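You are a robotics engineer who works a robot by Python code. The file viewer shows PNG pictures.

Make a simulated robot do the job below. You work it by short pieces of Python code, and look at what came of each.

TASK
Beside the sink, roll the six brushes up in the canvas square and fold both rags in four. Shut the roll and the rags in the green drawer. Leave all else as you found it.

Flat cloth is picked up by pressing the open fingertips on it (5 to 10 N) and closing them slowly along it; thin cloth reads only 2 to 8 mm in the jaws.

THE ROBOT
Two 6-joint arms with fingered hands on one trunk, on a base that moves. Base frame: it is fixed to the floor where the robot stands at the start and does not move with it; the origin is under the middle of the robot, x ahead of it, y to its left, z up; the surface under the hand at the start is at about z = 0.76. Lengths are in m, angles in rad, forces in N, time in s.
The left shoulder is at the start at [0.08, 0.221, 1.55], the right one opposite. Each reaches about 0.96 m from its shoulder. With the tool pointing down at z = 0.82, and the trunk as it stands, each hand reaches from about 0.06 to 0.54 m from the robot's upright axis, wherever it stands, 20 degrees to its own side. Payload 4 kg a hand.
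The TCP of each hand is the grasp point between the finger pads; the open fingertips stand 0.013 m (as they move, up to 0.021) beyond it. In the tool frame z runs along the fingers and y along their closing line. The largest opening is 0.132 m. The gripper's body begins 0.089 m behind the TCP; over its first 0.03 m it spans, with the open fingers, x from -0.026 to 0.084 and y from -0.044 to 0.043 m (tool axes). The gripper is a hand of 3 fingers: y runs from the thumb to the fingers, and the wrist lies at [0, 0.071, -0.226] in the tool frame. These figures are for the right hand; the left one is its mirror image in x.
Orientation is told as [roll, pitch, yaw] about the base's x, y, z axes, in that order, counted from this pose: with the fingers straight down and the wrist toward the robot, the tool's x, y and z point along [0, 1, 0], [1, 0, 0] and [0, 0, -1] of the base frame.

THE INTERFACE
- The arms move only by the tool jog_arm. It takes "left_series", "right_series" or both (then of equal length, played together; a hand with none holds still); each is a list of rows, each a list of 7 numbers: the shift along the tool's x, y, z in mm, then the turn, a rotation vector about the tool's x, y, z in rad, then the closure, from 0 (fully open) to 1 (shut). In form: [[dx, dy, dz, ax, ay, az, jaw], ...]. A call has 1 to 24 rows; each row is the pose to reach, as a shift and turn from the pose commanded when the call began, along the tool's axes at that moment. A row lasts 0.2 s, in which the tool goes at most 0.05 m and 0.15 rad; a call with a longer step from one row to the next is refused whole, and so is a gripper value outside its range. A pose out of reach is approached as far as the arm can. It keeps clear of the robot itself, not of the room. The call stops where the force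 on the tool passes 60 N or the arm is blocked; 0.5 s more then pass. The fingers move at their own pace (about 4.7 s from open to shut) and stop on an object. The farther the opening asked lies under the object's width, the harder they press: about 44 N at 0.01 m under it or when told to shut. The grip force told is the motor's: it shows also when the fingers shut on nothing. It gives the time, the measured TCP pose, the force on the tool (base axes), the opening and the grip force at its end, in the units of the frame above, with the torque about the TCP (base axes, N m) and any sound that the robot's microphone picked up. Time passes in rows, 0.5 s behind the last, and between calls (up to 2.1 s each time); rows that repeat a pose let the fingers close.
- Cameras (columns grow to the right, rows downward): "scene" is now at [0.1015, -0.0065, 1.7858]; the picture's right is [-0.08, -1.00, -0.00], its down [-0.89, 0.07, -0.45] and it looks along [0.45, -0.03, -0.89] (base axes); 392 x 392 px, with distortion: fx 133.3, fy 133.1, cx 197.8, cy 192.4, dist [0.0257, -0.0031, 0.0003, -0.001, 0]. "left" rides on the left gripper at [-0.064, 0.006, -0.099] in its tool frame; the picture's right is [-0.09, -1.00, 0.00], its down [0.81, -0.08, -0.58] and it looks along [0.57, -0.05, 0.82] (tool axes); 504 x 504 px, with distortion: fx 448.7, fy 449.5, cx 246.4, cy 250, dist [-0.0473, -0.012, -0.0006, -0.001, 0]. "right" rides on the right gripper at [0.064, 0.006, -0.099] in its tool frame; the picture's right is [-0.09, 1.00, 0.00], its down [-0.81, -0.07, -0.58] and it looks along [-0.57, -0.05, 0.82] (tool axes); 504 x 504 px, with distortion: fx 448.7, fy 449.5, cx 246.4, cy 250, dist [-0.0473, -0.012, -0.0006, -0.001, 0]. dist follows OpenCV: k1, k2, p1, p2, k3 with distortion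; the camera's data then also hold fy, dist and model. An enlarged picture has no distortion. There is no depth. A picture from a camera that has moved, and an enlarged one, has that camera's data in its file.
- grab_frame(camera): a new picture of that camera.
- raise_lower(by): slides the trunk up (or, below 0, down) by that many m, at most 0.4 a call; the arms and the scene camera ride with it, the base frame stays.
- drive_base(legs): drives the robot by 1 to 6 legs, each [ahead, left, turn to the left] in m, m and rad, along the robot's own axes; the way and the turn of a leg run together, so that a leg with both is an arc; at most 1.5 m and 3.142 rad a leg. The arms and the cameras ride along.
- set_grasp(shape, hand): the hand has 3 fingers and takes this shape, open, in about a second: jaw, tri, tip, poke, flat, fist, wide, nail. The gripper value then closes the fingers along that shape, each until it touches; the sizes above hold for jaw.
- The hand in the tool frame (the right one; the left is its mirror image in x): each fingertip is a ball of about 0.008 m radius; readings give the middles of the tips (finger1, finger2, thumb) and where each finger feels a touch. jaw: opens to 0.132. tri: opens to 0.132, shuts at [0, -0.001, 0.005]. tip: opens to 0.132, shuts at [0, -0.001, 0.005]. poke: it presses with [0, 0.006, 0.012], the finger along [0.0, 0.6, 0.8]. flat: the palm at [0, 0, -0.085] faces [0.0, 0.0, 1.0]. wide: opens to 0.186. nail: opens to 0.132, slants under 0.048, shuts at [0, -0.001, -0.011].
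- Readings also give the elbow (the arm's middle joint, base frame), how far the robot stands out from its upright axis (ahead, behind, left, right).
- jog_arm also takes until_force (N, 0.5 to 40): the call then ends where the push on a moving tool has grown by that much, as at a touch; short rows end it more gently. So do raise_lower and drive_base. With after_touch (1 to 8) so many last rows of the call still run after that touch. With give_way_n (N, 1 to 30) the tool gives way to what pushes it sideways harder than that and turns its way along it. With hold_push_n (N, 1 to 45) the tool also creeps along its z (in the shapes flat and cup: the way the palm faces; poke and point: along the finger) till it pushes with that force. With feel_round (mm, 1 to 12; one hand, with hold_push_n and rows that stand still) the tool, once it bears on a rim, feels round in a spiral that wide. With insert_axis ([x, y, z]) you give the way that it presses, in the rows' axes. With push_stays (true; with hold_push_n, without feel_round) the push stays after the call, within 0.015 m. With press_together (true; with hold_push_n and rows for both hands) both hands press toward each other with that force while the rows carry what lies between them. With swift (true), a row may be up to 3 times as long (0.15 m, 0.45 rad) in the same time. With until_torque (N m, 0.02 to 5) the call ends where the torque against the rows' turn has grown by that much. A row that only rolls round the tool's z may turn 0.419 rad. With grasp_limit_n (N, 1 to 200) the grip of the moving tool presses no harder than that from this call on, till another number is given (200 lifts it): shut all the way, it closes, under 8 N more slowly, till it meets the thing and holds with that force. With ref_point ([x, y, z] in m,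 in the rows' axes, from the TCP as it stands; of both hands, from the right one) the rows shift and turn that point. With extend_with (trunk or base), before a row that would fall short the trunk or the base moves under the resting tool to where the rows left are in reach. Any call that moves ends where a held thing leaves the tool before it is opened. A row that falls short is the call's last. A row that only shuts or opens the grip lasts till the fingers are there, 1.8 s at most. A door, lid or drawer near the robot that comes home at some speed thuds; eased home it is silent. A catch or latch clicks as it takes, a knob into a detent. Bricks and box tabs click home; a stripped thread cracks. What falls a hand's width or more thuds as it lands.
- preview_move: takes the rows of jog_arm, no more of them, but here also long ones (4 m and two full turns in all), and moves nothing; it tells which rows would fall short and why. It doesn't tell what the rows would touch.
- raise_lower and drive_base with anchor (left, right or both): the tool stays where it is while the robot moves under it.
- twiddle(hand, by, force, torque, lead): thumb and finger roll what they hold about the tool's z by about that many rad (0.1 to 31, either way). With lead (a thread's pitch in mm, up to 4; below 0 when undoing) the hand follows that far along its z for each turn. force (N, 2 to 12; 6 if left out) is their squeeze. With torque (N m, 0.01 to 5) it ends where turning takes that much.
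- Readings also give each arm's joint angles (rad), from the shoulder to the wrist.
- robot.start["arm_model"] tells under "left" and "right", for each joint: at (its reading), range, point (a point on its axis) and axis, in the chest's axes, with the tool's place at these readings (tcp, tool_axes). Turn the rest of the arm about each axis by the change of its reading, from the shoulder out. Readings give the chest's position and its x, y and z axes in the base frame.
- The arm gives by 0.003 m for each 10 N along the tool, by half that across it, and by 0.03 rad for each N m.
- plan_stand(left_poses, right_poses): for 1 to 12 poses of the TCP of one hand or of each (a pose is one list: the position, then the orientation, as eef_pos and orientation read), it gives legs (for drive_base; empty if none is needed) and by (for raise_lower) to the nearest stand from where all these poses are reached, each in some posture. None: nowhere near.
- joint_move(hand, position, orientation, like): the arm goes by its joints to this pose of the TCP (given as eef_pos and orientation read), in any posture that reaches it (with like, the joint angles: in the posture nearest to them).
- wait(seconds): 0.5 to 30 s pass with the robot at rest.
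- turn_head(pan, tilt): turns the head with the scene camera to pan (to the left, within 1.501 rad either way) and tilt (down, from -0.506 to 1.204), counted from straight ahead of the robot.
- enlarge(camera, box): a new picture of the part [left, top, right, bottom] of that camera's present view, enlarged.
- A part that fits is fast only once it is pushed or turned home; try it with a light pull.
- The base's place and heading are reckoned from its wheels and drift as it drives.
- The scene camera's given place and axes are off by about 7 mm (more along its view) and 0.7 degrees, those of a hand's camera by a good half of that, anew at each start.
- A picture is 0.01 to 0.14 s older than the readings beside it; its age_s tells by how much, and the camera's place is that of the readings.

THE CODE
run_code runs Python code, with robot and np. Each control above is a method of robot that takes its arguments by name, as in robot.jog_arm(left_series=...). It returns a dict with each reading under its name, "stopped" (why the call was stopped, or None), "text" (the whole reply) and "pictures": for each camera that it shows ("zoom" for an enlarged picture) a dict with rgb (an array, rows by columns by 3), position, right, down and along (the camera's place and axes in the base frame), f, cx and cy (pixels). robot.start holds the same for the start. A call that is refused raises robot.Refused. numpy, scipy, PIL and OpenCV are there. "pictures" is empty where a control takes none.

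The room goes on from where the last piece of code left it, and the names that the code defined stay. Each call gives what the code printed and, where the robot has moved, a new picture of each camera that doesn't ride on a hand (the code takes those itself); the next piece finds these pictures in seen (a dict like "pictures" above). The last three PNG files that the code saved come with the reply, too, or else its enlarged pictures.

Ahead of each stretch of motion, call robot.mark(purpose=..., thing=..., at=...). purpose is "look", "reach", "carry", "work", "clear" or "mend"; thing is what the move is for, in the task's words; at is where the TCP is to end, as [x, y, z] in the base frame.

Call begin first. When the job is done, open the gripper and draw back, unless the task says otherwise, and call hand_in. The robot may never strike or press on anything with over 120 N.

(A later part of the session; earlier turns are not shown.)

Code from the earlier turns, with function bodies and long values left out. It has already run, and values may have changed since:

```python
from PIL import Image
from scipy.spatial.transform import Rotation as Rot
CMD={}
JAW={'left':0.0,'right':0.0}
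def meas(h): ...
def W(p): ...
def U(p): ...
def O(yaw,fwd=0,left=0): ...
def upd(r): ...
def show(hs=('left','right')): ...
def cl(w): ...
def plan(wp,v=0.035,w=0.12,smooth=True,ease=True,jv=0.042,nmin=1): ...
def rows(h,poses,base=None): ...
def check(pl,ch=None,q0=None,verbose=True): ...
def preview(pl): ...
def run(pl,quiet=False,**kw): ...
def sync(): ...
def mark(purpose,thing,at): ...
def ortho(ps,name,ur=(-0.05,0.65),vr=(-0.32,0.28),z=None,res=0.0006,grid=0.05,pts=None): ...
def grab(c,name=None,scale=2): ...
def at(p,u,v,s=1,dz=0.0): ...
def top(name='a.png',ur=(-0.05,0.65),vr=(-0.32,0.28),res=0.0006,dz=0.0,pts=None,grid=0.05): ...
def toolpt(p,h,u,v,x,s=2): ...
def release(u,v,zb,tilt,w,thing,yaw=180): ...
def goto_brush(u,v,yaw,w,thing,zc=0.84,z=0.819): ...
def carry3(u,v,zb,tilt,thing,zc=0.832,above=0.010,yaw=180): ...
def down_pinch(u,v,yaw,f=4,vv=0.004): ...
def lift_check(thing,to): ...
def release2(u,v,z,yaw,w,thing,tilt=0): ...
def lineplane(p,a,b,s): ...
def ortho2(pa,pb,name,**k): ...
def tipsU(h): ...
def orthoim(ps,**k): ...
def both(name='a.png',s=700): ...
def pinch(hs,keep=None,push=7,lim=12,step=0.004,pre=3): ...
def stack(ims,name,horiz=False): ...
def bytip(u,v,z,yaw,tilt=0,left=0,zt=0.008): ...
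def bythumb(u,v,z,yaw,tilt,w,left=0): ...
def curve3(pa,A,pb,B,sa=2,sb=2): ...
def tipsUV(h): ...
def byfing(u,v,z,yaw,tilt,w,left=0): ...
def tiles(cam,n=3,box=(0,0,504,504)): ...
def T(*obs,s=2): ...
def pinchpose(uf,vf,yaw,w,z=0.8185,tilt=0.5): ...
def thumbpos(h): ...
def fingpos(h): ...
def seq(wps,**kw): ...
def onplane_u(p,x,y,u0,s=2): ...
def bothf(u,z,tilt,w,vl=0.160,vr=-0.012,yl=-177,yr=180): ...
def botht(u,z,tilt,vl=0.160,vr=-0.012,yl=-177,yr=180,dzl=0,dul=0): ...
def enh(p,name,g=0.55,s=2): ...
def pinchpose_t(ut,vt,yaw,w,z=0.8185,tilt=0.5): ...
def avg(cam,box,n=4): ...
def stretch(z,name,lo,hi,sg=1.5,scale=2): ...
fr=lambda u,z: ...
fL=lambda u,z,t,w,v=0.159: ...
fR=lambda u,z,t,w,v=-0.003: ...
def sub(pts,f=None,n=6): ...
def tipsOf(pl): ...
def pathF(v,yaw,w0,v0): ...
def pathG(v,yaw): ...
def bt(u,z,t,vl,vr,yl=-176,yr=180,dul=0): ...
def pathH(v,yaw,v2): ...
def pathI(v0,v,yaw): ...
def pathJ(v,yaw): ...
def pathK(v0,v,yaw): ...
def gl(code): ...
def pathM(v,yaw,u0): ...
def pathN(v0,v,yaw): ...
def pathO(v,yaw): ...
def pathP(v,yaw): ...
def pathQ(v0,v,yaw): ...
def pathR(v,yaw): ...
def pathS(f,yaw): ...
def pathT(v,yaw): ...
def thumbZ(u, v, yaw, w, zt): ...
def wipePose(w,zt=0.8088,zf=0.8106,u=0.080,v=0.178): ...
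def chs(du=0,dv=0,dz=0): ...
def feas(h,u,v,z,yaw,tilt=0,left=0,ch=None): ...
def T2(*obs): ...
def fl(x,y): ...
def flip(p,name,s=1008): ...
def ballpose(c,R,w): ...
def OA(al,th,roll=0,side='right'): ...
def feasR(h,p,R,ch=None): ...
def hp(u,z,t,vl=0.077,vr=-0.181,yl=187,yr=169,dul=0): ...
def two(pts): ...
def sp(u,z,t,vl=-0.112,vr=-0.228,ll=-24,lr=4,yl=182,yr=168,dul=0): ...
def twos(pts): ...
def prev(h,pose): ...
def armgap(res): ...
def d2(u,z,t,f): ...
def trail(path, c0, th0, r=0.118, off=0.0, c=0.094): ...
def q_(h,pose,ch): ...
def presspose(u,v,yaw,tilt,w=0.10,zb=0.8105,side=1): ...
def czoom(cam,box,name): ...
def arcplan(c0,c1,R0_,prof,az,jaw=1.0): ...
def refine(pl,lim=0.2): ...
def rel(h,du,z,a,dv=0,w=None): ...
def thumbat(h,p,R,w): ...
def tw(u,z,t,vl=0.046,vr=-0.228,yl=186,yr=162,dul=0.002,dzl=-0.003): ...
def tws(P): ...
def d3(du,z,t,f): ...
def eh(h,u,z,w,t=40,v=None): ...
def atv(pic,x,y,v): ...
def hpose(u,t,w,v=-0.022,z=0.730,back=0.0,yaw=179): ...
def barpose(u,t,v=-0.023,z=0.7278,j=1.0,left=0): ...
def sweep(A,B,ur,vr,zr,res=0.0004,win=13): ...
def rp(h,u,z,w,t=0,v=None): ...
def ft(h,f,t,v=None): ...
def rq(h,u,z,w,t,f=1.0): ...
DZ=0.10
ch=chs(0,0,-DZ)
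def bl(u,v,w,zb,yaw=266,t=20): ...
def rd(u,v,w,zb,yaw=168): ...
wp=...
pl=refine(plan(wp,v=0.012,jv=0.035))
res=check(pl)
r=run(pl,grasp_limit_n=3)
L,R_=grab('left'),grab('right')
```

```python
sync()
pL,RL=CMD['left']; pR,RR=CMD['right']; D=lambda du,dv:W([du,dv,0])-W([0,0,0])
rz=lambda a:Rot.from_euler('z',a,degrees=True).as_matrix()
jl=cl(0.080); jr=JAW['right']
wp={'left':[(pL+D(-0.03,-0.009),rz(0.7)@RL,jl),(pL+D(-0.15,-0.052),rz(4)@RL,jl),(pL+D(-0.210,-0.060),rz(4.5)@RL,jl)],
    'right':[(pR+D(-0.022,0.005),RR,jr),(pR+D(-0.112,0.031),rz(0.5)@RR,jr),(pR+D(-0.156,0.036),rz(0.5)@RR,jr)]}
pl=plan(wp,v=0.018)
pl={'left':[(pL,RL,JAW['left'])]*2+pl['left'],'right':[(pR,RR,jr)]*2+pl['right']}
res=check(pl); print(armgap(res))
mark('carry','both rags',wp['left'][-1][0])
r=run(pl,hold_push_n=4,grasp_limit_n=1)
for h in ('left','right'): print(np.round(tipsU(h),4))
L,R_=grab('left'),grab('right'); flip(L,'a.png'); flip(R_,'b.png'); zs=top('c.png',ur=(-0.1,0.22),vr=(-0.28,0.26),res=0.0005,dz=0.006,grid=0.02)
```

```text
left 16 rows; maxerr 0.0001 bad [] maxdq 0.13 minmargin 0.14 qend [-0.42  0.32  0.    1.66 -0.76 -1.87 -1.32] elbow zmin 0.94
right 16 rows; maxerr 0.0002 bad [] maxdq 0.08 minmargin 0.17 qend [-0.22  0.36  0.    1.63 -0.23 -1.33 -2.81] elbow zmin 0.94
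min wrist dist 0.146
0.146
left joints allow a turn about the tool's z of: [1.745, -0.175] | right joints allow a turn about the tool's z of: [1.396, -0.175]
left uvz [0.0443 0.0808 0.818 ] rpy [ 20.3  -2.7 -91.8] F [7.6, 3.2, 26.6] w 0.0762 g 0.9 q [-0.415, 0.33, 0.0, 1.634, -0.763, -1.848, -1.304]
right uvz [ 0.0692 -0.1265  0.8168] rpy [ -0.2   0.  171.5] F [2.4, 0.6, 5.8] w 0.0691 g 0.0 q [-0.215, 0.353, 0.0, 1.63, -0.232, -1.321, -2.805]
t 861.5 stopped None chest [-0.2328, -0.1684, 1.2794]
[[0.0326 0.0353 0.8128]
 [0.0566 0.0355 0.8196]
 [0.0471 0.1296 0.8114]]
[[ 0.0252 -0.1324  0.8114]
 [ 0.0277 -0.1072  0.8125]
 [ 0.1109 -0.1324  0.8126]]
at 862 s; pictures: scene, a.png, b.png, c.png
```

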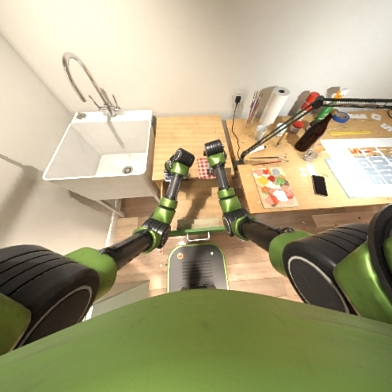

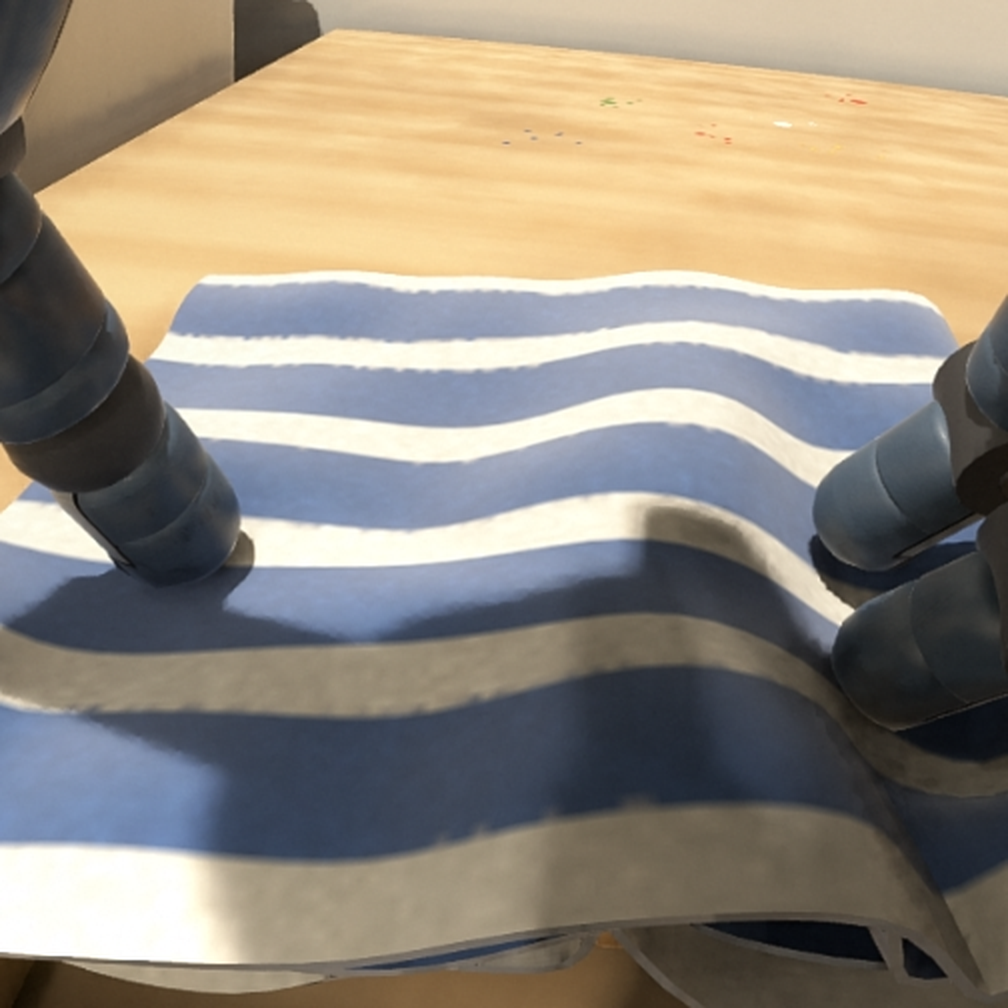

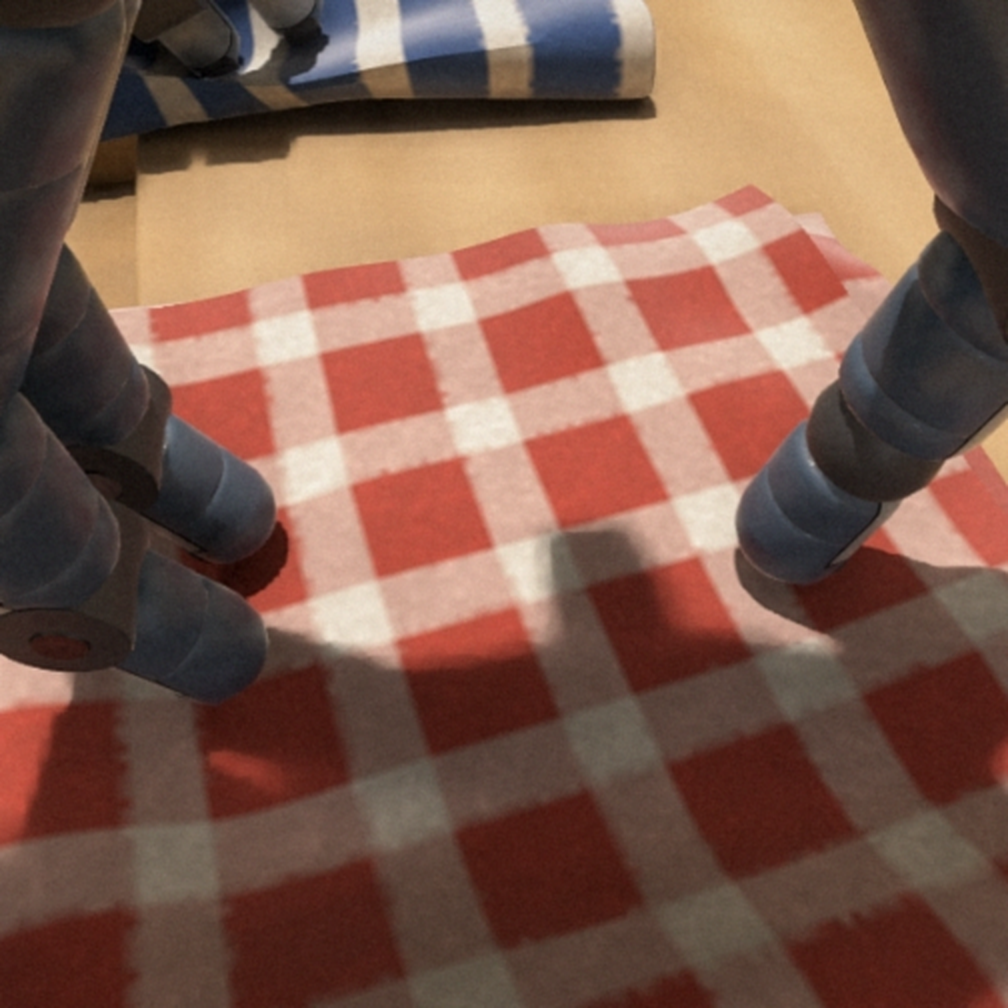

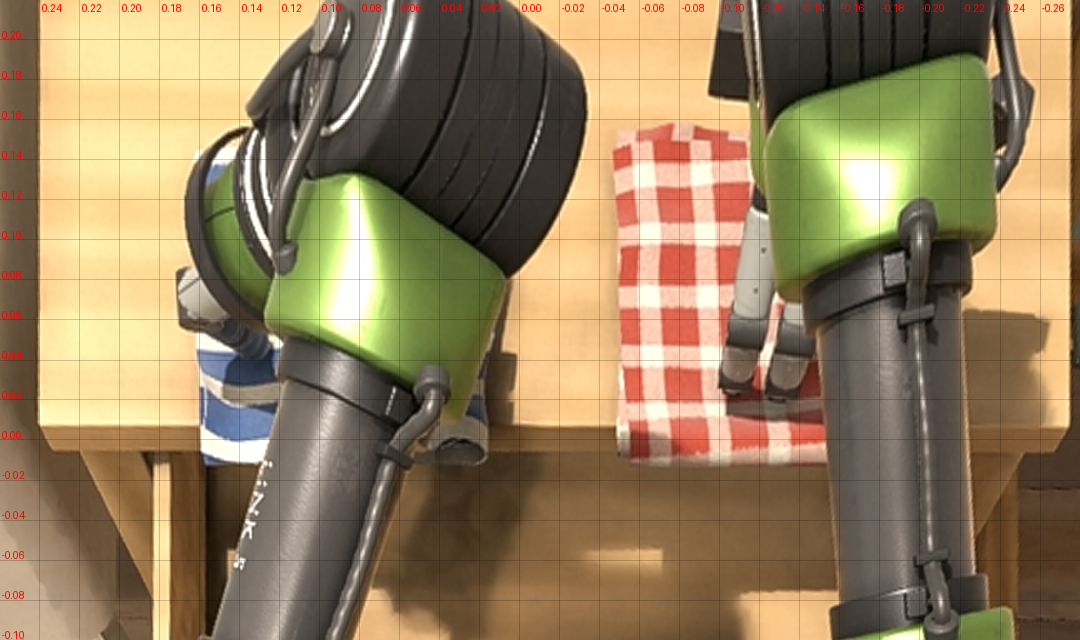

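```python
sync()
pL,RL=CMD['left']; pR,RR=CMD['right']; Z=np.array([0,0,1.0])
pl={'left':[(pL+D(-0.004,0)+Z*0.004,RL,JAW['left']),(pL+D(-0.010,0.001)+Z*0.0062,RL,JAW['left']),(pL+D(-0.014,0.002)+Z*0.0065,RL,JAW['left'])],
    'right':[(pR+D(-0.002,0),RR,jr),(pR+D(-0.005,0)+Z*0.0003,RR,jr),(pR+D(-0.007,0)+Z*0.0005,RR,jr)]}
mark('carry','both rags',pl['left'][-1][0])
r=upd(robot.jog_arm(left_series=rows('left',pl['left']),right_series=rows('right',pl['right']))); show()
for h in ('left','right'): print(np.round(tipsU(h),4))
zs=top('c.png',ur=(-0.1,0.22),vr=(-0.28,0.26),res=0.0005,dz=0.0,grid=0.02)
```

```text
left uvz [0.0289 0.0828 0.8187] rpy [ 19.9  -2.9 -91.9] F [4.1, 1.0, 14.2] w 0.0746 g 0.9 q [-0.422, 0.295, 0.0, 1.691, -0.763, -1.873, -1.316]
right uvz [ 0.062  -0.1264  0.8169] rpy [ -0.2   0.  171.5] F [1.9, 1.8, 3.5] w 0.0688 g 0.0 q [-0.218, 0.333, 0.0, 1.66, -0.232, -1.332, -2.805]
t 862.9 stopped None chest [-0.2321, -0.1682, 1.2793]
[[0.018  0.0382 0.8125]
 [0.0404 0.0383 0.8203]
 [0.0325 0.1295 0.8125]]
[[ 0.018  -0.1323  0.8115]
 [ 0.022  -0.1085  0.8122]
 [ 0.1036 -0.1323  0.8127]]
at 863 s; pictures: scene, c.png
```

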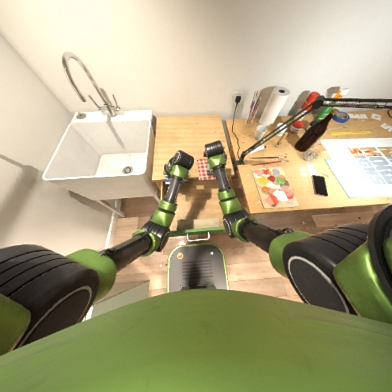

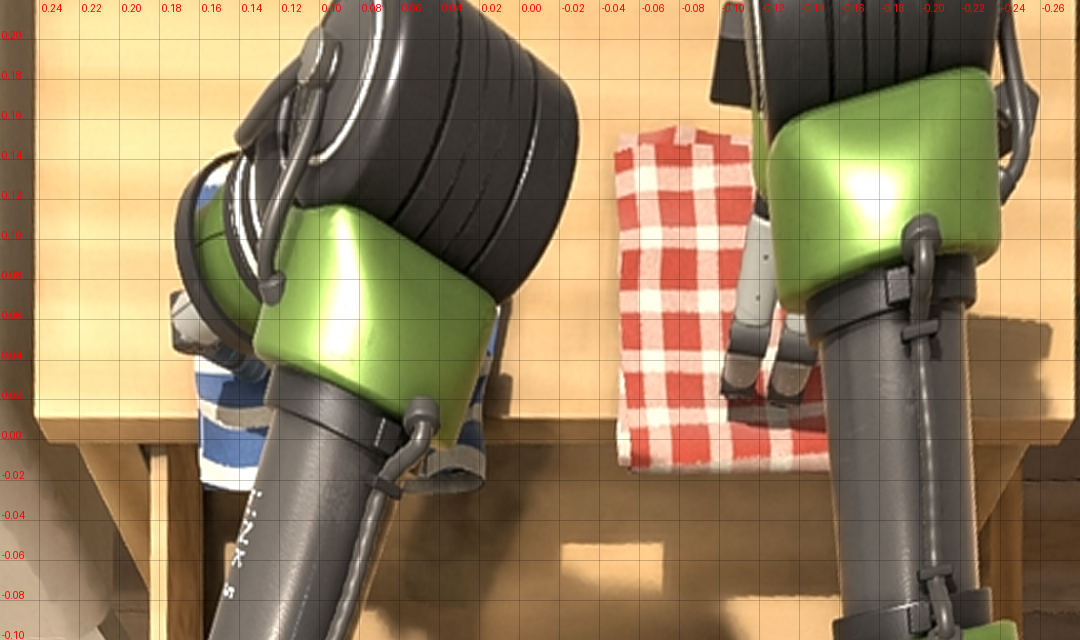

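```python
sync()
pL,RL=CMD['left']; CMD['left']=(pL+RL[:,2]*0.0042,RL); pR,RR=CMD['right']; CMD['right']=(pR+RR[:,2]*0.001,RR)
HP={'left':(183,-15),'right':(171,1)}; GV={'left':-0.068,'right':-0.184}
def e2(h,u,z,w,t=38,dv=0): return byfing(u,GV[h]+dv,z,HP[h][0],t,w,HP[h][1])
wp={'left':[(pL+Z*0.025,RL,JAW['left']),ballpose([-0.005,0.05,0.875],O(240,24,-6),0.074),e2('left',-0.06,0.83,0.072,33,0.03),e2('left',-0.05,0.778,0.072)],
    'right':[(pR+Z*0.025,RR,jr),ballpose([0.02,-0.16,0.865],O(171,14,0),0.07),e2('right',-0.056,0.825,0.072,31),e2('right',-0.05,0.778,0.072)]}
pl=refine(plan(wp,v=0.03)); res=check(pl); print(armgap(res),[round(np.linalg.norm(a[4]-b[4]),3) for a,b in zip(res['left'],res['right'])])
print(preview(pl)['text'][:120] if len(pl['left'])<=24 else len(pl['left']))
```

```text
left 17 rows; maxerr 0.0001 bad [] maxdq 0.16 minmargin 0.11 qend [-0.72 -0.05  0.    1.82 -1.01 -0.74 -1.85] elbow zmin 0.90
right 17 rows; maxerr 0.0001 bad [] maxdq 0.14 minmargin 0.17 qend [-0.13 -0.28  0.    2.06 -0.47 -0.48 -2.56] elbow zmin 0.90
min wrist dist 0.148
0.145 [np.float64(0.148), np.float64(0.15), np.float64(0.153), np.float64(0.157), np.float64(0.161), np.float64(0.164), np.float64(0.167), np.float64(0.171), np.float64(0.176), np.float64(0.181), np.float64(0.186), np.float64(0.191), np.float64(0.195), np.float64(0.198), np.float64(0.189), np.float64(0.175), np.float64(0.167)]
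every row is in reach
left fingertips at the last pose, as now bent (base frame): [[0.278, -0.164, 0.772], [0.281, -0.187, 0.779], [0.35, -0.154, 0.83]]
right fingertips at the last pose, as now bent (base frame): [[0.299, -0.303, 0.777], [0.299, -0.279, 0.779], [0.366, -0.296, 0.83]]
every row is in reach
left fingertips at the last pose, as now bent (base frame): [[0.278, -0.164, 0.772], [0.281, -0.18
at 863 s; pictures: scene
```

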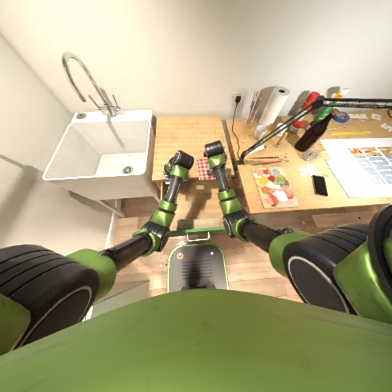

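```python
HP={'left':(183,-11),'right':(171,1)}
wp={'left':[(pL+Z*0.025,RL,JAW['left']),ballpose([-0.005,0.05,0.875],O(240,24,-5),0.074),e2('left',-0.06,0.83,0.072,33,0.03),e2('left',-0.05,0.778,0.072)],
    'right':[(pR+Z*0.025,RR,jr),ballpose([0.02,-0.16,0.865],O(171,14,0),0.07),e2('right',-0.056,0.825,0.072,31),e2('right',-0.05,0.778,0.072)]}
pl=refine(plan(wp,v=0.03)); res=check(pl); print(armgap(res))
mark('reach','red rag',wp['left'][-1][0])
r=run(pl,grasp_limit_n=14)
if r['stopped']: print('STOP')
for h in ('left','right'): print(np.round(tipsU(h),4),(U(meas(h)[0])-U(CMD[h][0])).round(4))
L,R_=grab('left'),grab('right'); flip(L,'a.png'); flip(R_,'b.png'); zs=top('c.png',ur=(-0.1,0.22),vr=(-0.28,0.26),res=0.0005,dz=0.0,grid=0.02)
```

```text
left 17 rows; maxerr 0.0001 bad [] maxdq 0.15 minmargin 0.11 qend [-0.75 -0.02  0.    1.81 -1.05 -0.8  -1.88] elbow zmin 0.90
right 17 rows; maxerr 0.0001 bad [] maxdq 0.14 minmargin 0.17 qend [-0.13 -0.28  0.    2.06 -0.47 -0.48 -2.56] elbow zmin 0.90
min wrist dist 0.148
0.139
left joints allow a turn about the tool's z of: [0.524, -2.269] | right joints allow a turn about the tool's z of: [2.443, 0.0]
left uvz [-0.0223 -0.0616  0.8059] rpy [  15.    36.2 -172. ] F [0.8, 0.9, 1.2] w 0.0726 g 0.1 q [-0.752, -0.033, 0.0, 1.824, -1.031, -0.819, -1.894]
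right uvz [-0.0191 -0.1915  0.807 ] rpy [ -7.7  37.1 168.4] F [-1.4, 2.9, 0.7] w 0.0707 g 0.0 q [-0.14, -0.284, 0.0, 2.066, -0.496, -0.485, -2.536]
t 866.8 stopped None chest [-0.2324, -0.1683, 1.2793]
[[-0.0539 -0.0563  0.7732]
 [-0.0545 -0.0798  0.7776]
 [ 0.0158 -0.0579  0.8292]] [-0.004   0.0006 -0.0024]
[[-0.0511 -0.1962  0.7758]
 [-0.0478 -0.173   0.7778]
 [ 0.0177 -0.1986  0.8304]] [-0.0003 -0.0003 -0.0016]
at 867 s; pictures: scene, a.png, b.png, c.png
```

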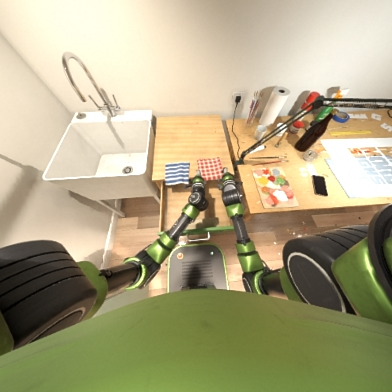

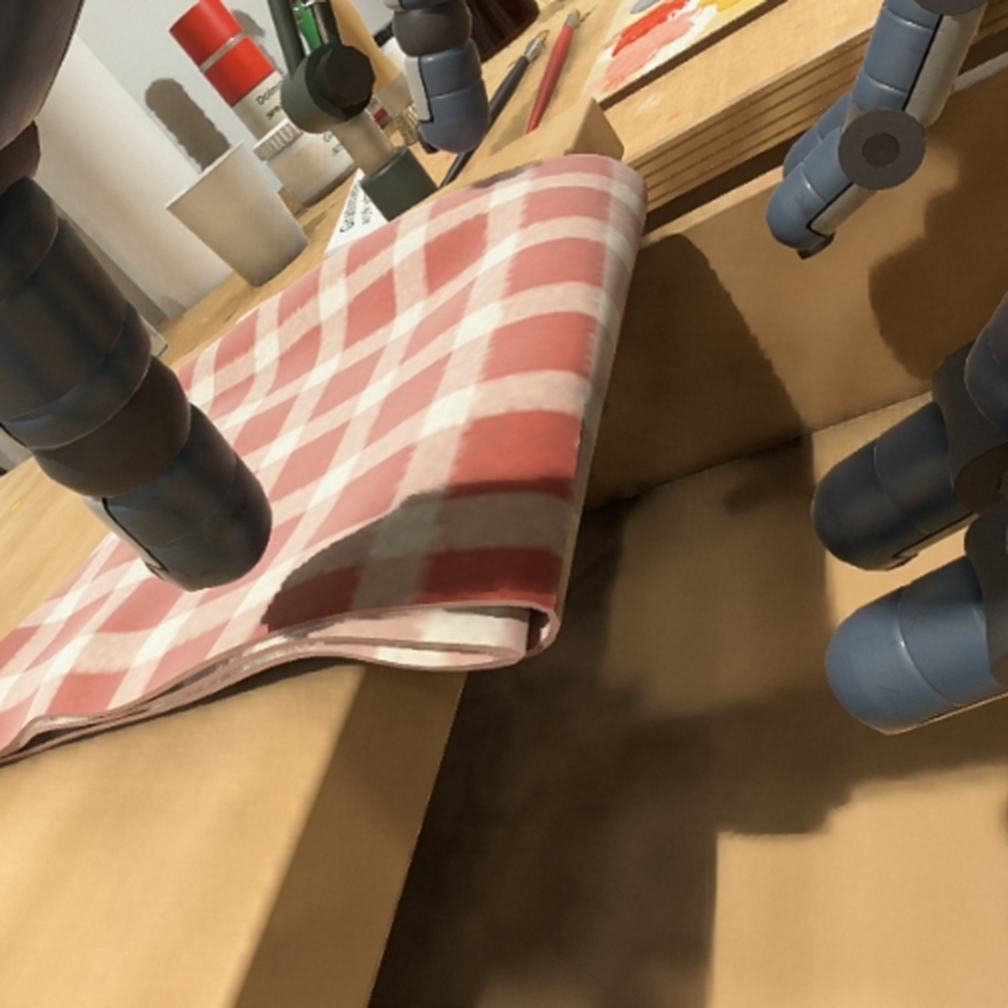

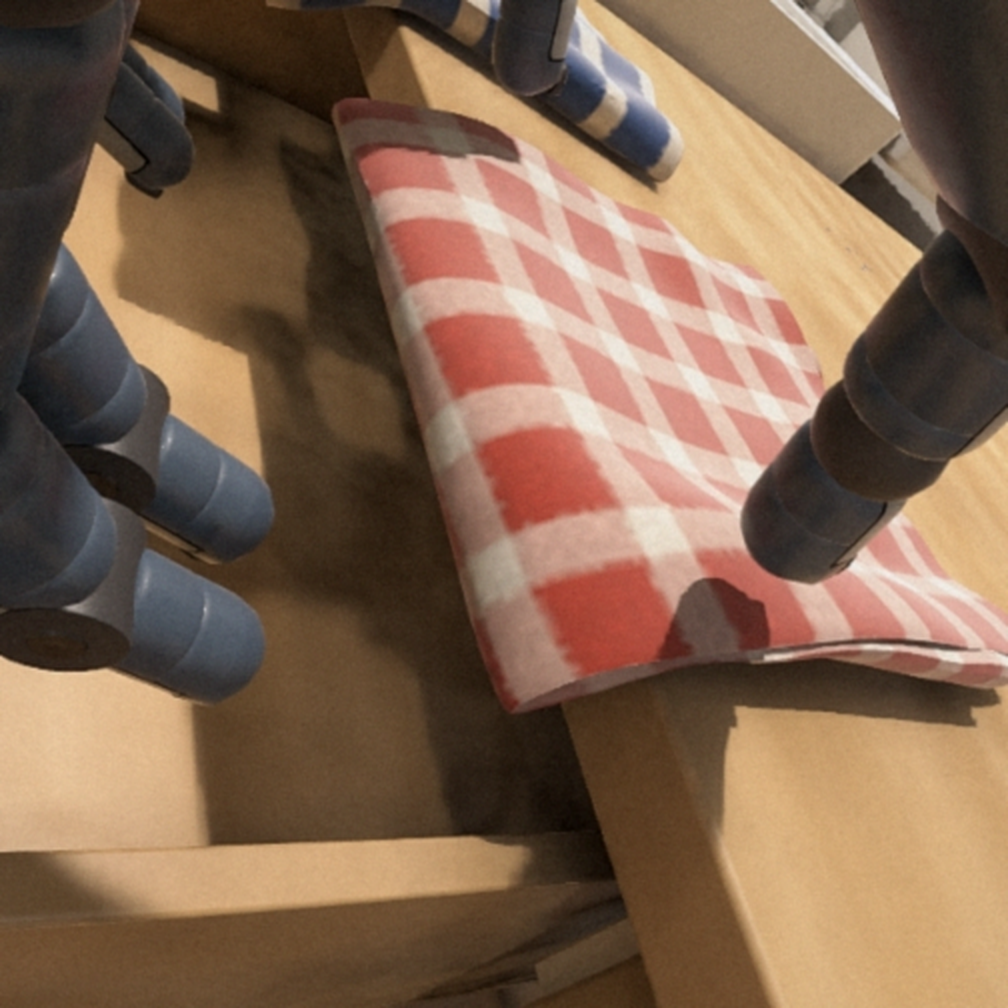

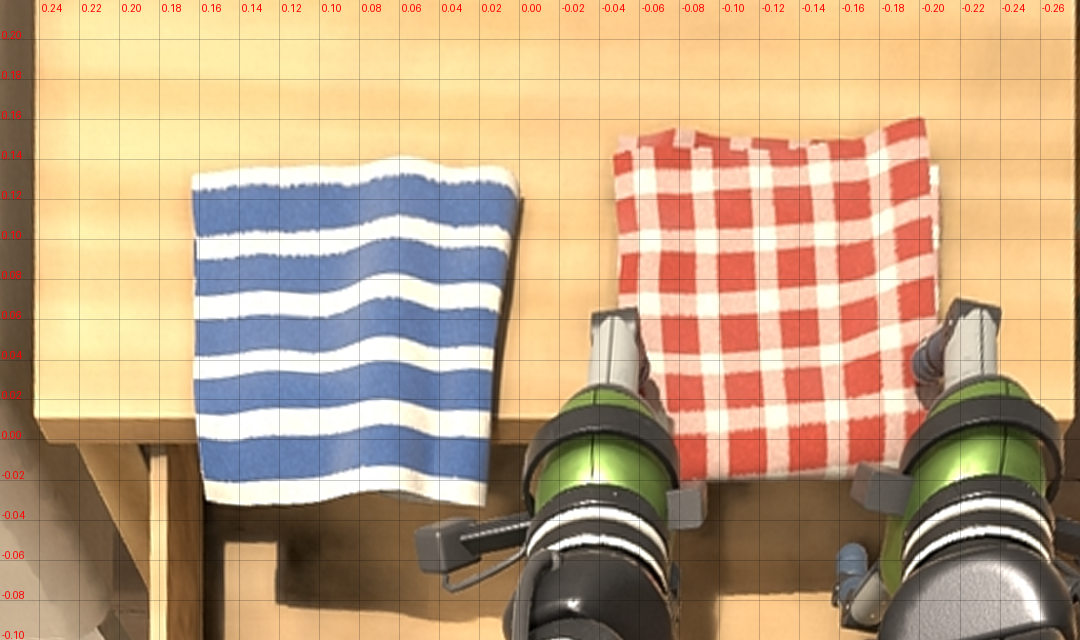

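```python
sync()
print('left corner',T2((L,*fl(556,620),2),(R_,*fl(333,110),2)),'right corner',T2((L,*fl(644,185),2),(R_,*fl(510,708),2)))
for p in [(556,620),(545,648),(470,668),(370,662),(530,612)]: print(p,atv(L,*fl(*p),-0.05))
for p in [(512,711),(560,703),(640,678)]: print(p,atv(R_,*fl(*p),-0.205))
print('edge',at(L,*fl(330,730),2,-0.001).round(4),at(R_,*fl(720,850),2,-0.001).round(4))
```

```text
left corner (array([-0.02  , -0.0571,  0.7952]), [[-2.4, -0.6], [-1.3, 0.3]]) right corner (array([-0.0109, -0.2088,  0.7896]), [[-1.6, -0.4], [-2.7, 0.8]])
(556, 620) [-0.0257 -0.05    0.8026]
(545, 648) [-0.0213 -0.05    0.7984]
(470, 668) [-0.0089 -0.05    0.7982]
(370, 662) [ 0.0044 -0.05    0.8041]
(530, 612) [-0.0235 -0.05    0.805 ]
(512, 711) [-0.0038 -0.205   0.7813]
(560, 703) [ 0.0036 -0.205   0.7851]
(640, 678) [ 0.0132 -0.205   0.795 ]
edge [ 0.0146 -0.0442  0.799 ] [ 0.0114 -0.2351  0.799 ]
at 867 s; pictures: none, as the robot has not moved
```

```python
GV={'left':-0.070,'right':-0.186}
wp={h:[e2(h,-0.028,0.7725,0.070),e2(h,-0.003,0.773,0.067),e2(h,0.0005,0.786,0.045),e2(h,0.0005,0.797,0.027),e2(h,-0.0005,0.804,0.014),e2(h,-0.001,0.809,0.0)] for h in GV}
pl=refine(plan(wp,v=0.016,jv=0.04))
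for h in pl: pl[h]=pl[h]+[pl[h][-1]]*2
res=check(pl); print(armgap(res))
mark('reach','red rag',wp['left'][-1][0])
r=run(pl,grasp_limit_n=14)
for h in ('left','right'): print(np.round(tipsU(h),4))
L,R_=grab('left'),grab('right'); flip(L,'a.png'); flip(R_,'b.png'); zs=top('c.png',ur=(-0.1,0.22),vr=(-0.28,0.26),res=0.0005,dz=0.0,grid=0.02)
```

```text
left 19 rows; maxerr 0.0002 bad [] maxdq 0.05 minmargin 0.78 qend [-0.72  0.03  0.    1.77 -1.01 -0.79 -1.93] elbow zmin 0.90
right 19 rows; maxerr 0.0001 bad [] maxdq 0.04 minmargin 0.41 qend [-0.13 -0.22  0.    2.03 -0.45 -0.51 -2.58] elbow zmin 0.90
min wrist dist 0.143
0.129
left joints allow a turn about the tool's z of: [0.524, -5.411] | right joints allow a turn about the tool's z of: [2.269, 0.0]
left uvz [ 0.002  -0.0675  0.8177] rpy [  15.2   37.  -171.9] F [1.2, 1.0, 0.9] w 0.0 g 13.6 q [-0.724, 0.023, 0.0, 1.789, -1.011, -0.796, -1.927]
right uvz [ 0.0019 -0.187   0.8178] rpy [ -8.3  37.5 168.4] F [-0.6, 2.9, 0.5] w 0.0106 g 14.0 q [-0.136, -0.227, 0.0, 2.046, -0.447, -0.506, -2.581]
t 871.1 stopped None chest [-0.2322, -0.1683, 1.2793]
[[ 8.000e-04 -5.830e-02  8.062e-01]
 [ 2.000e-04 -8.180e-02  8.116e-01]
 [ 1.430e-02 -6.680e-02  8.203e-01]]
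[[-0.0043 -0.1975  0.8093]
 [-0.0028 -0.1733  0.8091]
 [ 0.0074 -0.1883  0.8205]]
at 871 s; pictures: scene, a.png, b.png, c.png
```

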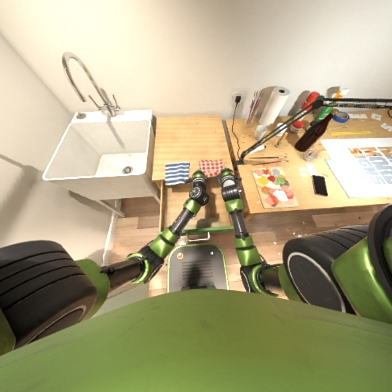

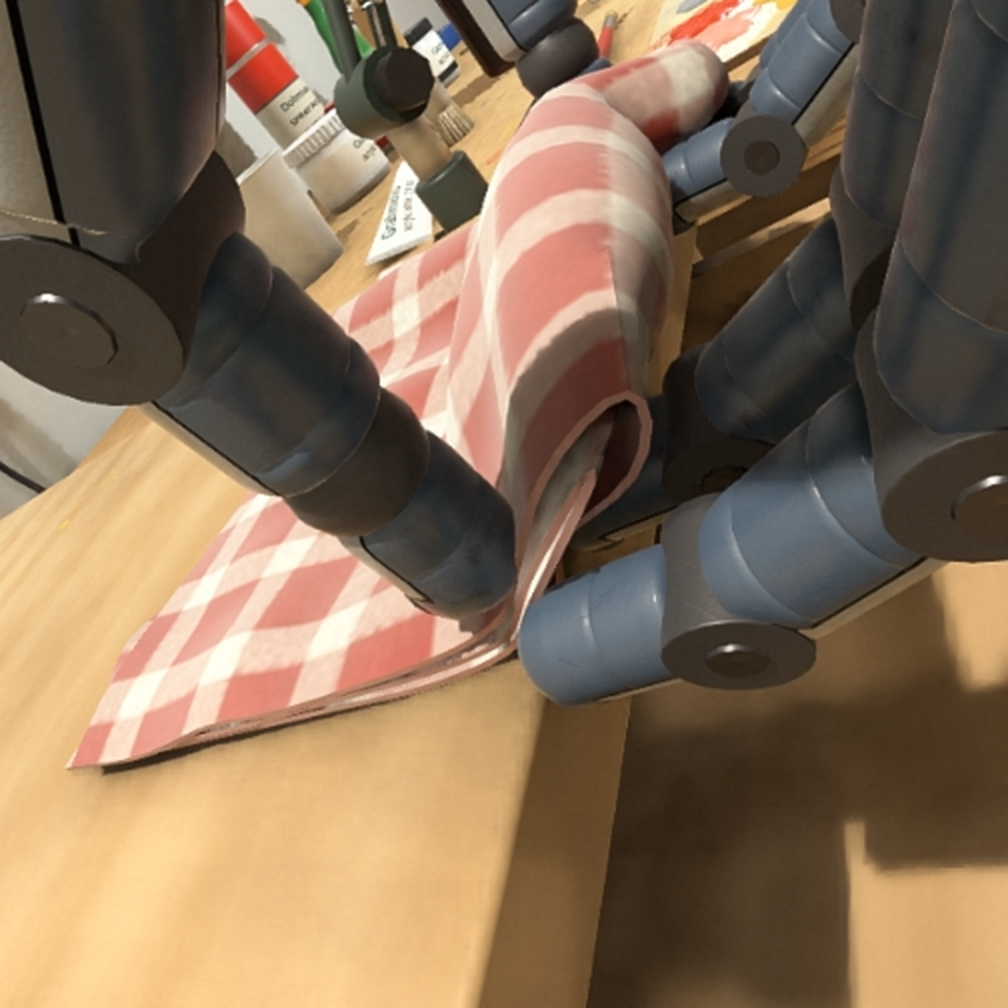

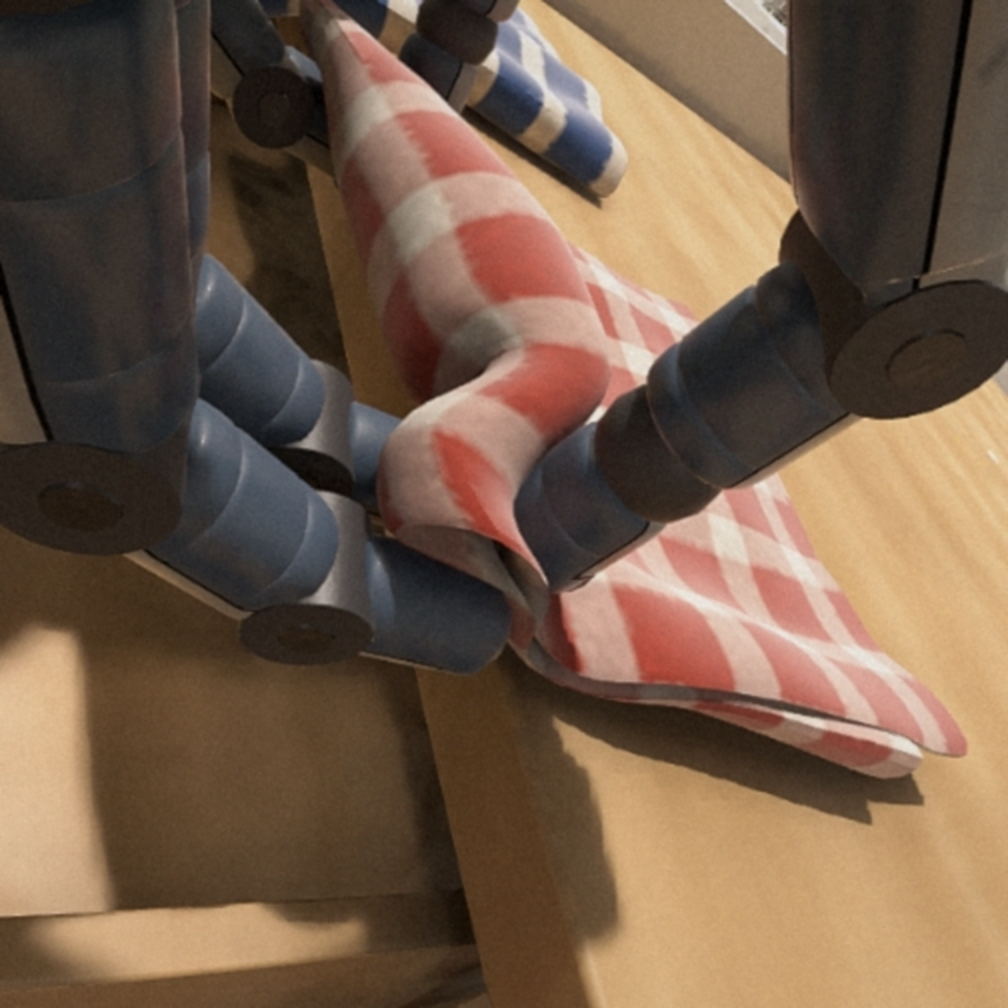

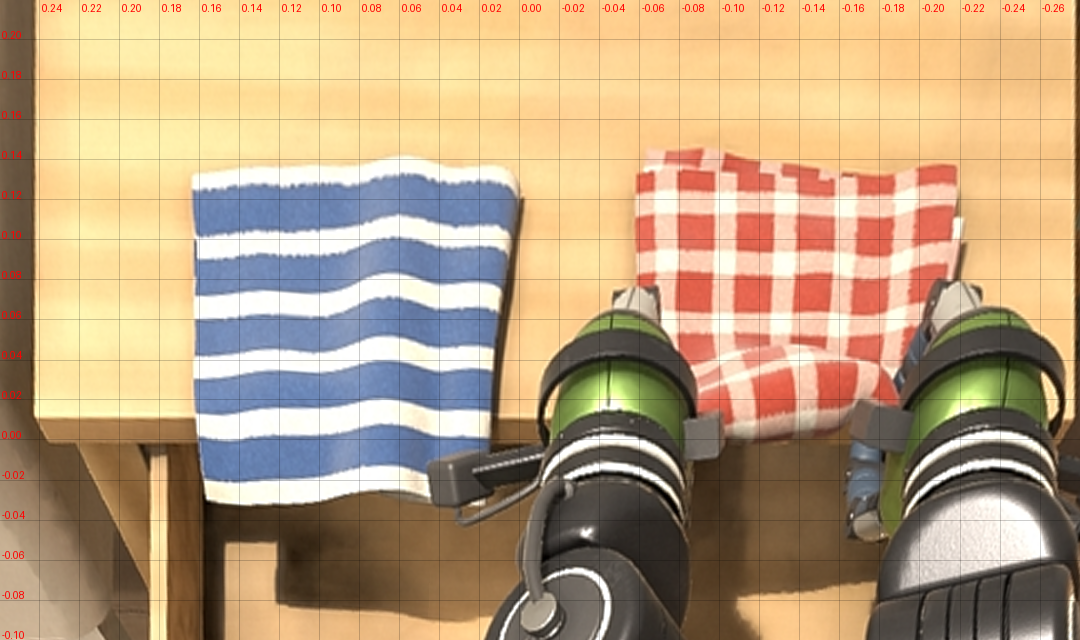

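```python
def e3(h,u,z,w,t,du=0,dv=0): return ballpose([u+du,GV[h]+dv,z],O(HP[h][0],t,HP[h][1]),w)
for h in GV: print(U(CMD[h][0]+CMD[h][1]@np.array([0,0,0.0045])).round(4))
GV={'left':-0.0682,'right':-0.1875}
path=[(-0.028,0.803,37,0.5),(-0.06,0.772,34,1),(-0.09,0.744,30,1),(-0.12,0.722,27,1),(-0.148,0.706,25,1)]
wp={h:[e3(h,u,z,0,t,du=(0.009 if h=='right' else 0)*f,dv=(0.013 if h=='right' else 0.014)*f) for u,z,t,f in path] for h in GV}
pl=refine(plan(wp,v=0.016,w=0.08)); res=check(pl); print(armgap(res))
p,R,_=wp['right'][-1]; print('cam',U(p+R@np.array([0.064,0.006,-0.099])).round(3),'knuckle',U(p+R@np.array([0.028,0.04,-0.045])).round(3))
mark('carry','red rag',wp['left'][-1][0])
r=run(pl)
for h in ('left','right'): print(np.round(tipsU(h),4))
L,R_=grab('left'),grab('right'); flip(L,'a.png'); flip(R_,'b.png'); zs=top('c.png',ur=(-0.33,0.12),vr=(-0.28,0.24),res=0.0005,dz=-0.108,grid=0.02)
```

```text
[ 0.005  -0.069   0.8142]
[ 0.0049 -0.1873  0.8142]
left 13 rows; maxerr 0.0001 bad [] maxdq 0.03 minmargin 0.72 qend [-0.94 -0.22  0.    1.83 -1.   -0.96 -1.73] elbow zmin 0.90
right 13 rows; maxerr 0.0001 bad [] maxdq 0.04 minmargin 0.43 qend [-0.27 -0.5   0.    2.04 -0.67 -0.54 -2.3 ] elbow zmin 0.91
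min wrist dist 0.144
0.129
cam [-0.197 -0.238  0.792] knuckle [-0.2   -0.197  0.732]
left joints allow a turn about the tool's z of: [0.698, -2.094] | right joints allow a turn about the tool's z of: [2.269, 0.0]
left uvz [-0.1498 -0.0531  0.7095] rpy [  13.    24.4 -174.4] F [0.9, 0.9, -0.3] w 0.0 g 14.8 q [-0.944, -0.227, 0.0, 1.836, -1.009, -0.955, -1.724]
right uvz [-0.1414 -0.1744  0.7103] rpy [ -5.7  24.6 169.8] F [-0.4, 2.8, 0.0] w 0.0106 g 14.5 q [-0.271, -0.51, 0.0, 2.051, -0.67, -0.536, -2.288]
t 874.3 stopped None chest [-0.2332, -0.1682, 1.2793]
[[-0.1523 -0.0437  0.6977]
 [-0.1533 -0.0672  0.7039]
 [-0.138  -0.0538  0.7096]]
[[-0.1494 -0.1849  0.7034]
 [-0.1481 -0.1607  0.7029]
 [-0.1363 -0.1754  0.7123]]
at 874 s; pictures: scene, a.png, b.png, c.png
```

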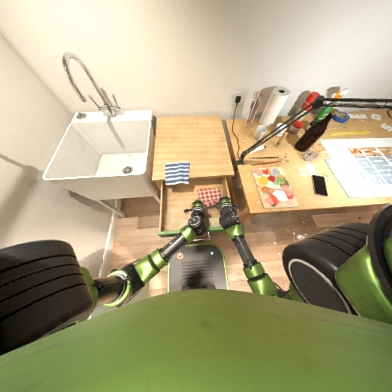

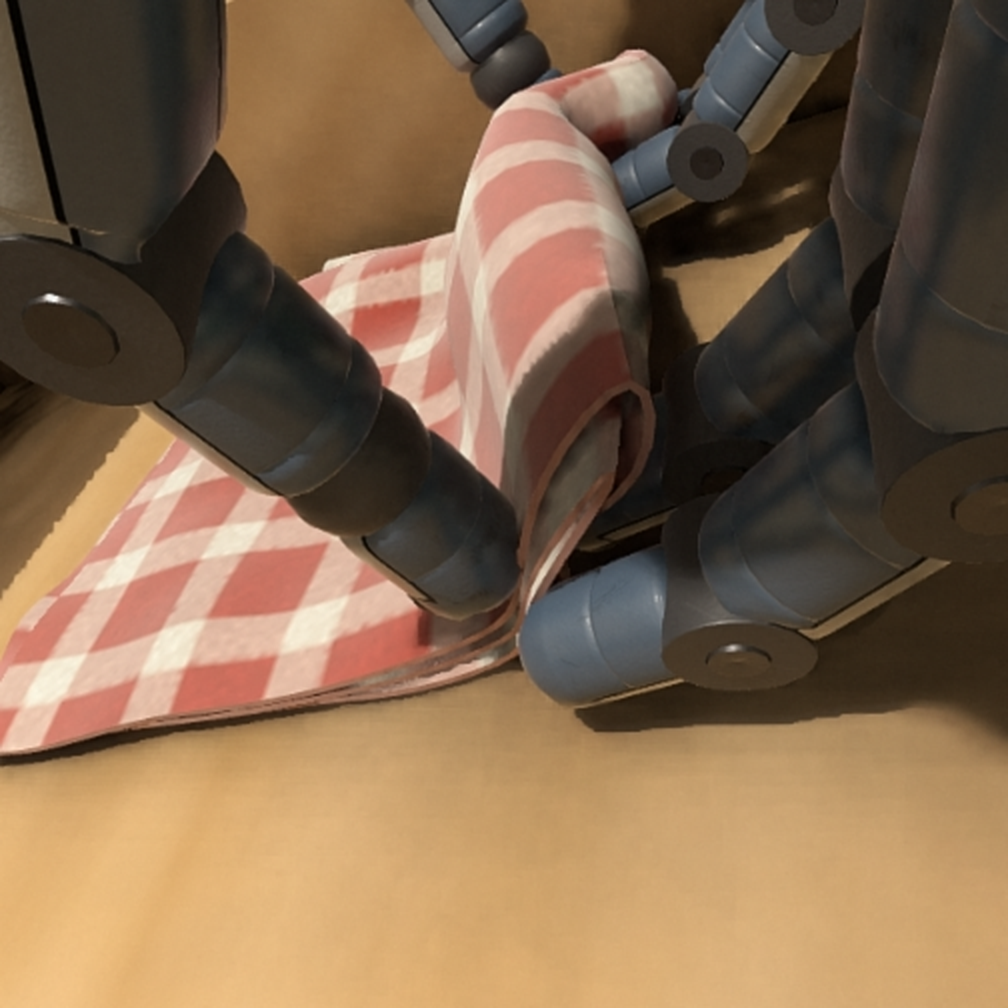

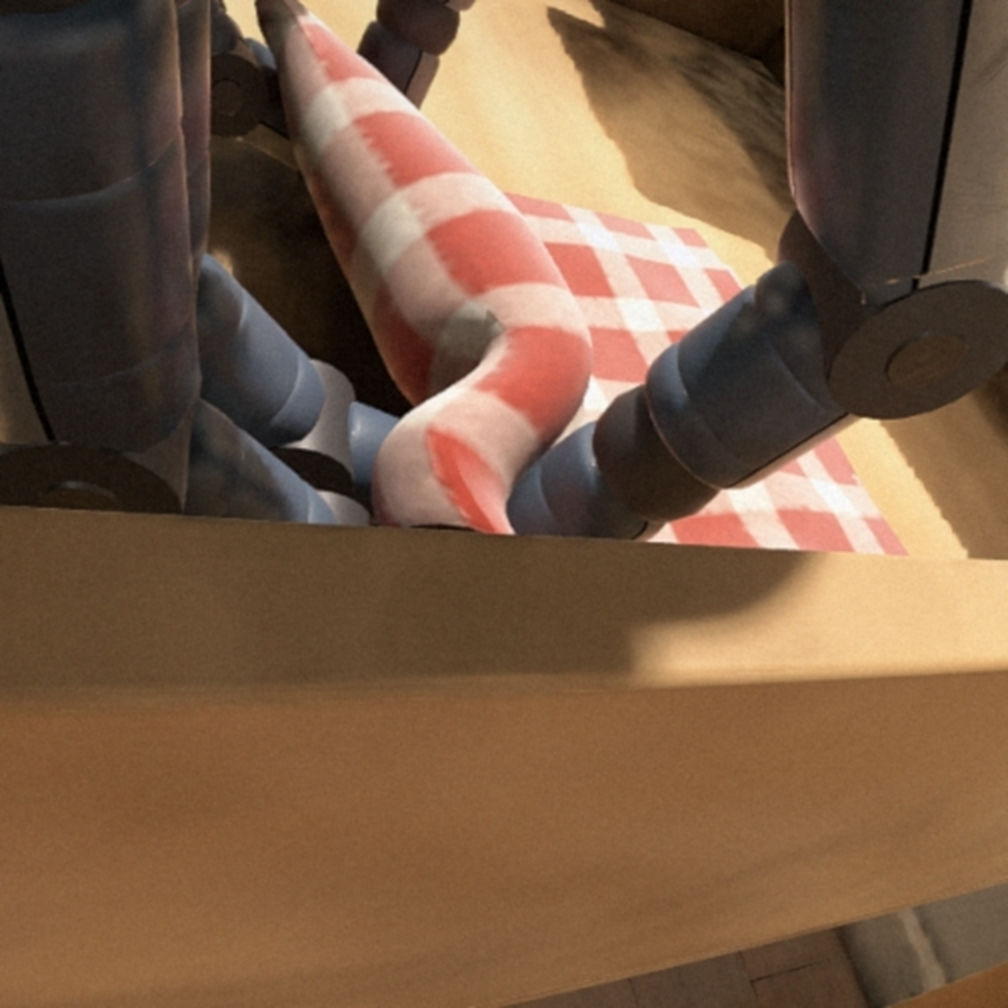

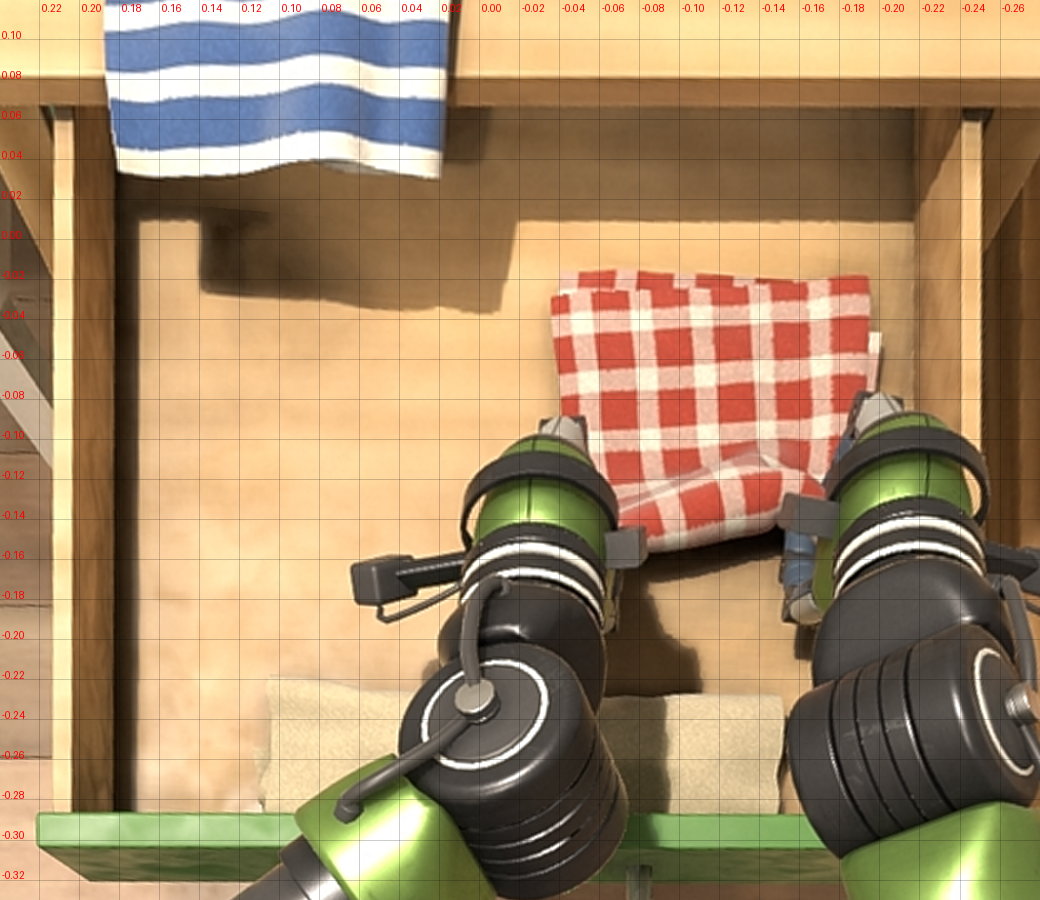

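```python
def f3(h,f,t,du=0,dv=0):
    d=np.array(t)-np.array(f); dist=np.linalg.norm(d); w=max(dist-0.0168,0.0); tilt=np.degrees(np.arctan2(d[1],d[0])); c=(np.array(t)+np.array(f))/2
    return e3(h,c[0],c[1],w,tilt,du,dv)
rp_=[((-0.167,0.7018),(-0.142,0.7115)),((-0.191,0.7035),(-0.154,0.7135)),((-0.206,0.712),(-0.168,0.7185)),((-0.208,0.75),(-0.163,0.757))]
wp={h:[f3(h,f,t,du=0.007 if h=='right' else 0,dv=0.0135) for f,t in rp_] for h in GV}
pl=refine(plan(wp,v=0.014,w=0.08)); res=check(pl); print(armgap(res))
mark('clear','red rag',wp['left'][-1][0])
r=run(pl)
L,R_=grab('left'),grab('right'); flip(L,'a.png'); flip(R_,'b.png'); zs=top('c.png',ur=(-0.33,0.12),vr=(-0.28,0.24),res=0.0005,dz=-0.108,grid=0.02)
```

```text
left 9 rows; maxerr 0.0001 bad [] maxdq 0.08 minmargin 0.52 qend [-0.88 -0.18  0.    2.04 -0.59 -1.22 -2.1 ] elbow zmin 0.90
right 9 rows; maxerr 0.0001 bad [] maxdq 0.09 minmargin 0.30 qend [-0.25 -0.45  0.    2.26 -0.31 -1.02 -2.68] elbow zmin 0.93
min wrist dist 0.149
0.132
left joints allow a turn about the tool's z of: [0.698, -1.047] | right joints allow a turn about the tool's z of: [1.396, -0.175]
left uvz [-0.1864 -0.0538  0.7574] rpy [  11.7    8.6 -176. ] F [0.5, 0.8, -0.6] w 0.0288 g 0.0 q [-0.895, -0.192, 0.0, 2.053, -0.6, -1.222, -2.089]
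right uvz [-0.1803 -0.1743  0.7579] rpy [ -2.6   8.5 170.8] F [-0.1, 1.3, -0.8] w 0.0282 g 0.1 q [-0.253, -0.466, 0.0, 2.274, -0.316, -1.014, -2.667]
t 876.5 stopped None chest [-0.2331, -0.1683, 1.2792]
at 876 s; pictures: scene, a.png, b.png, c.png
```

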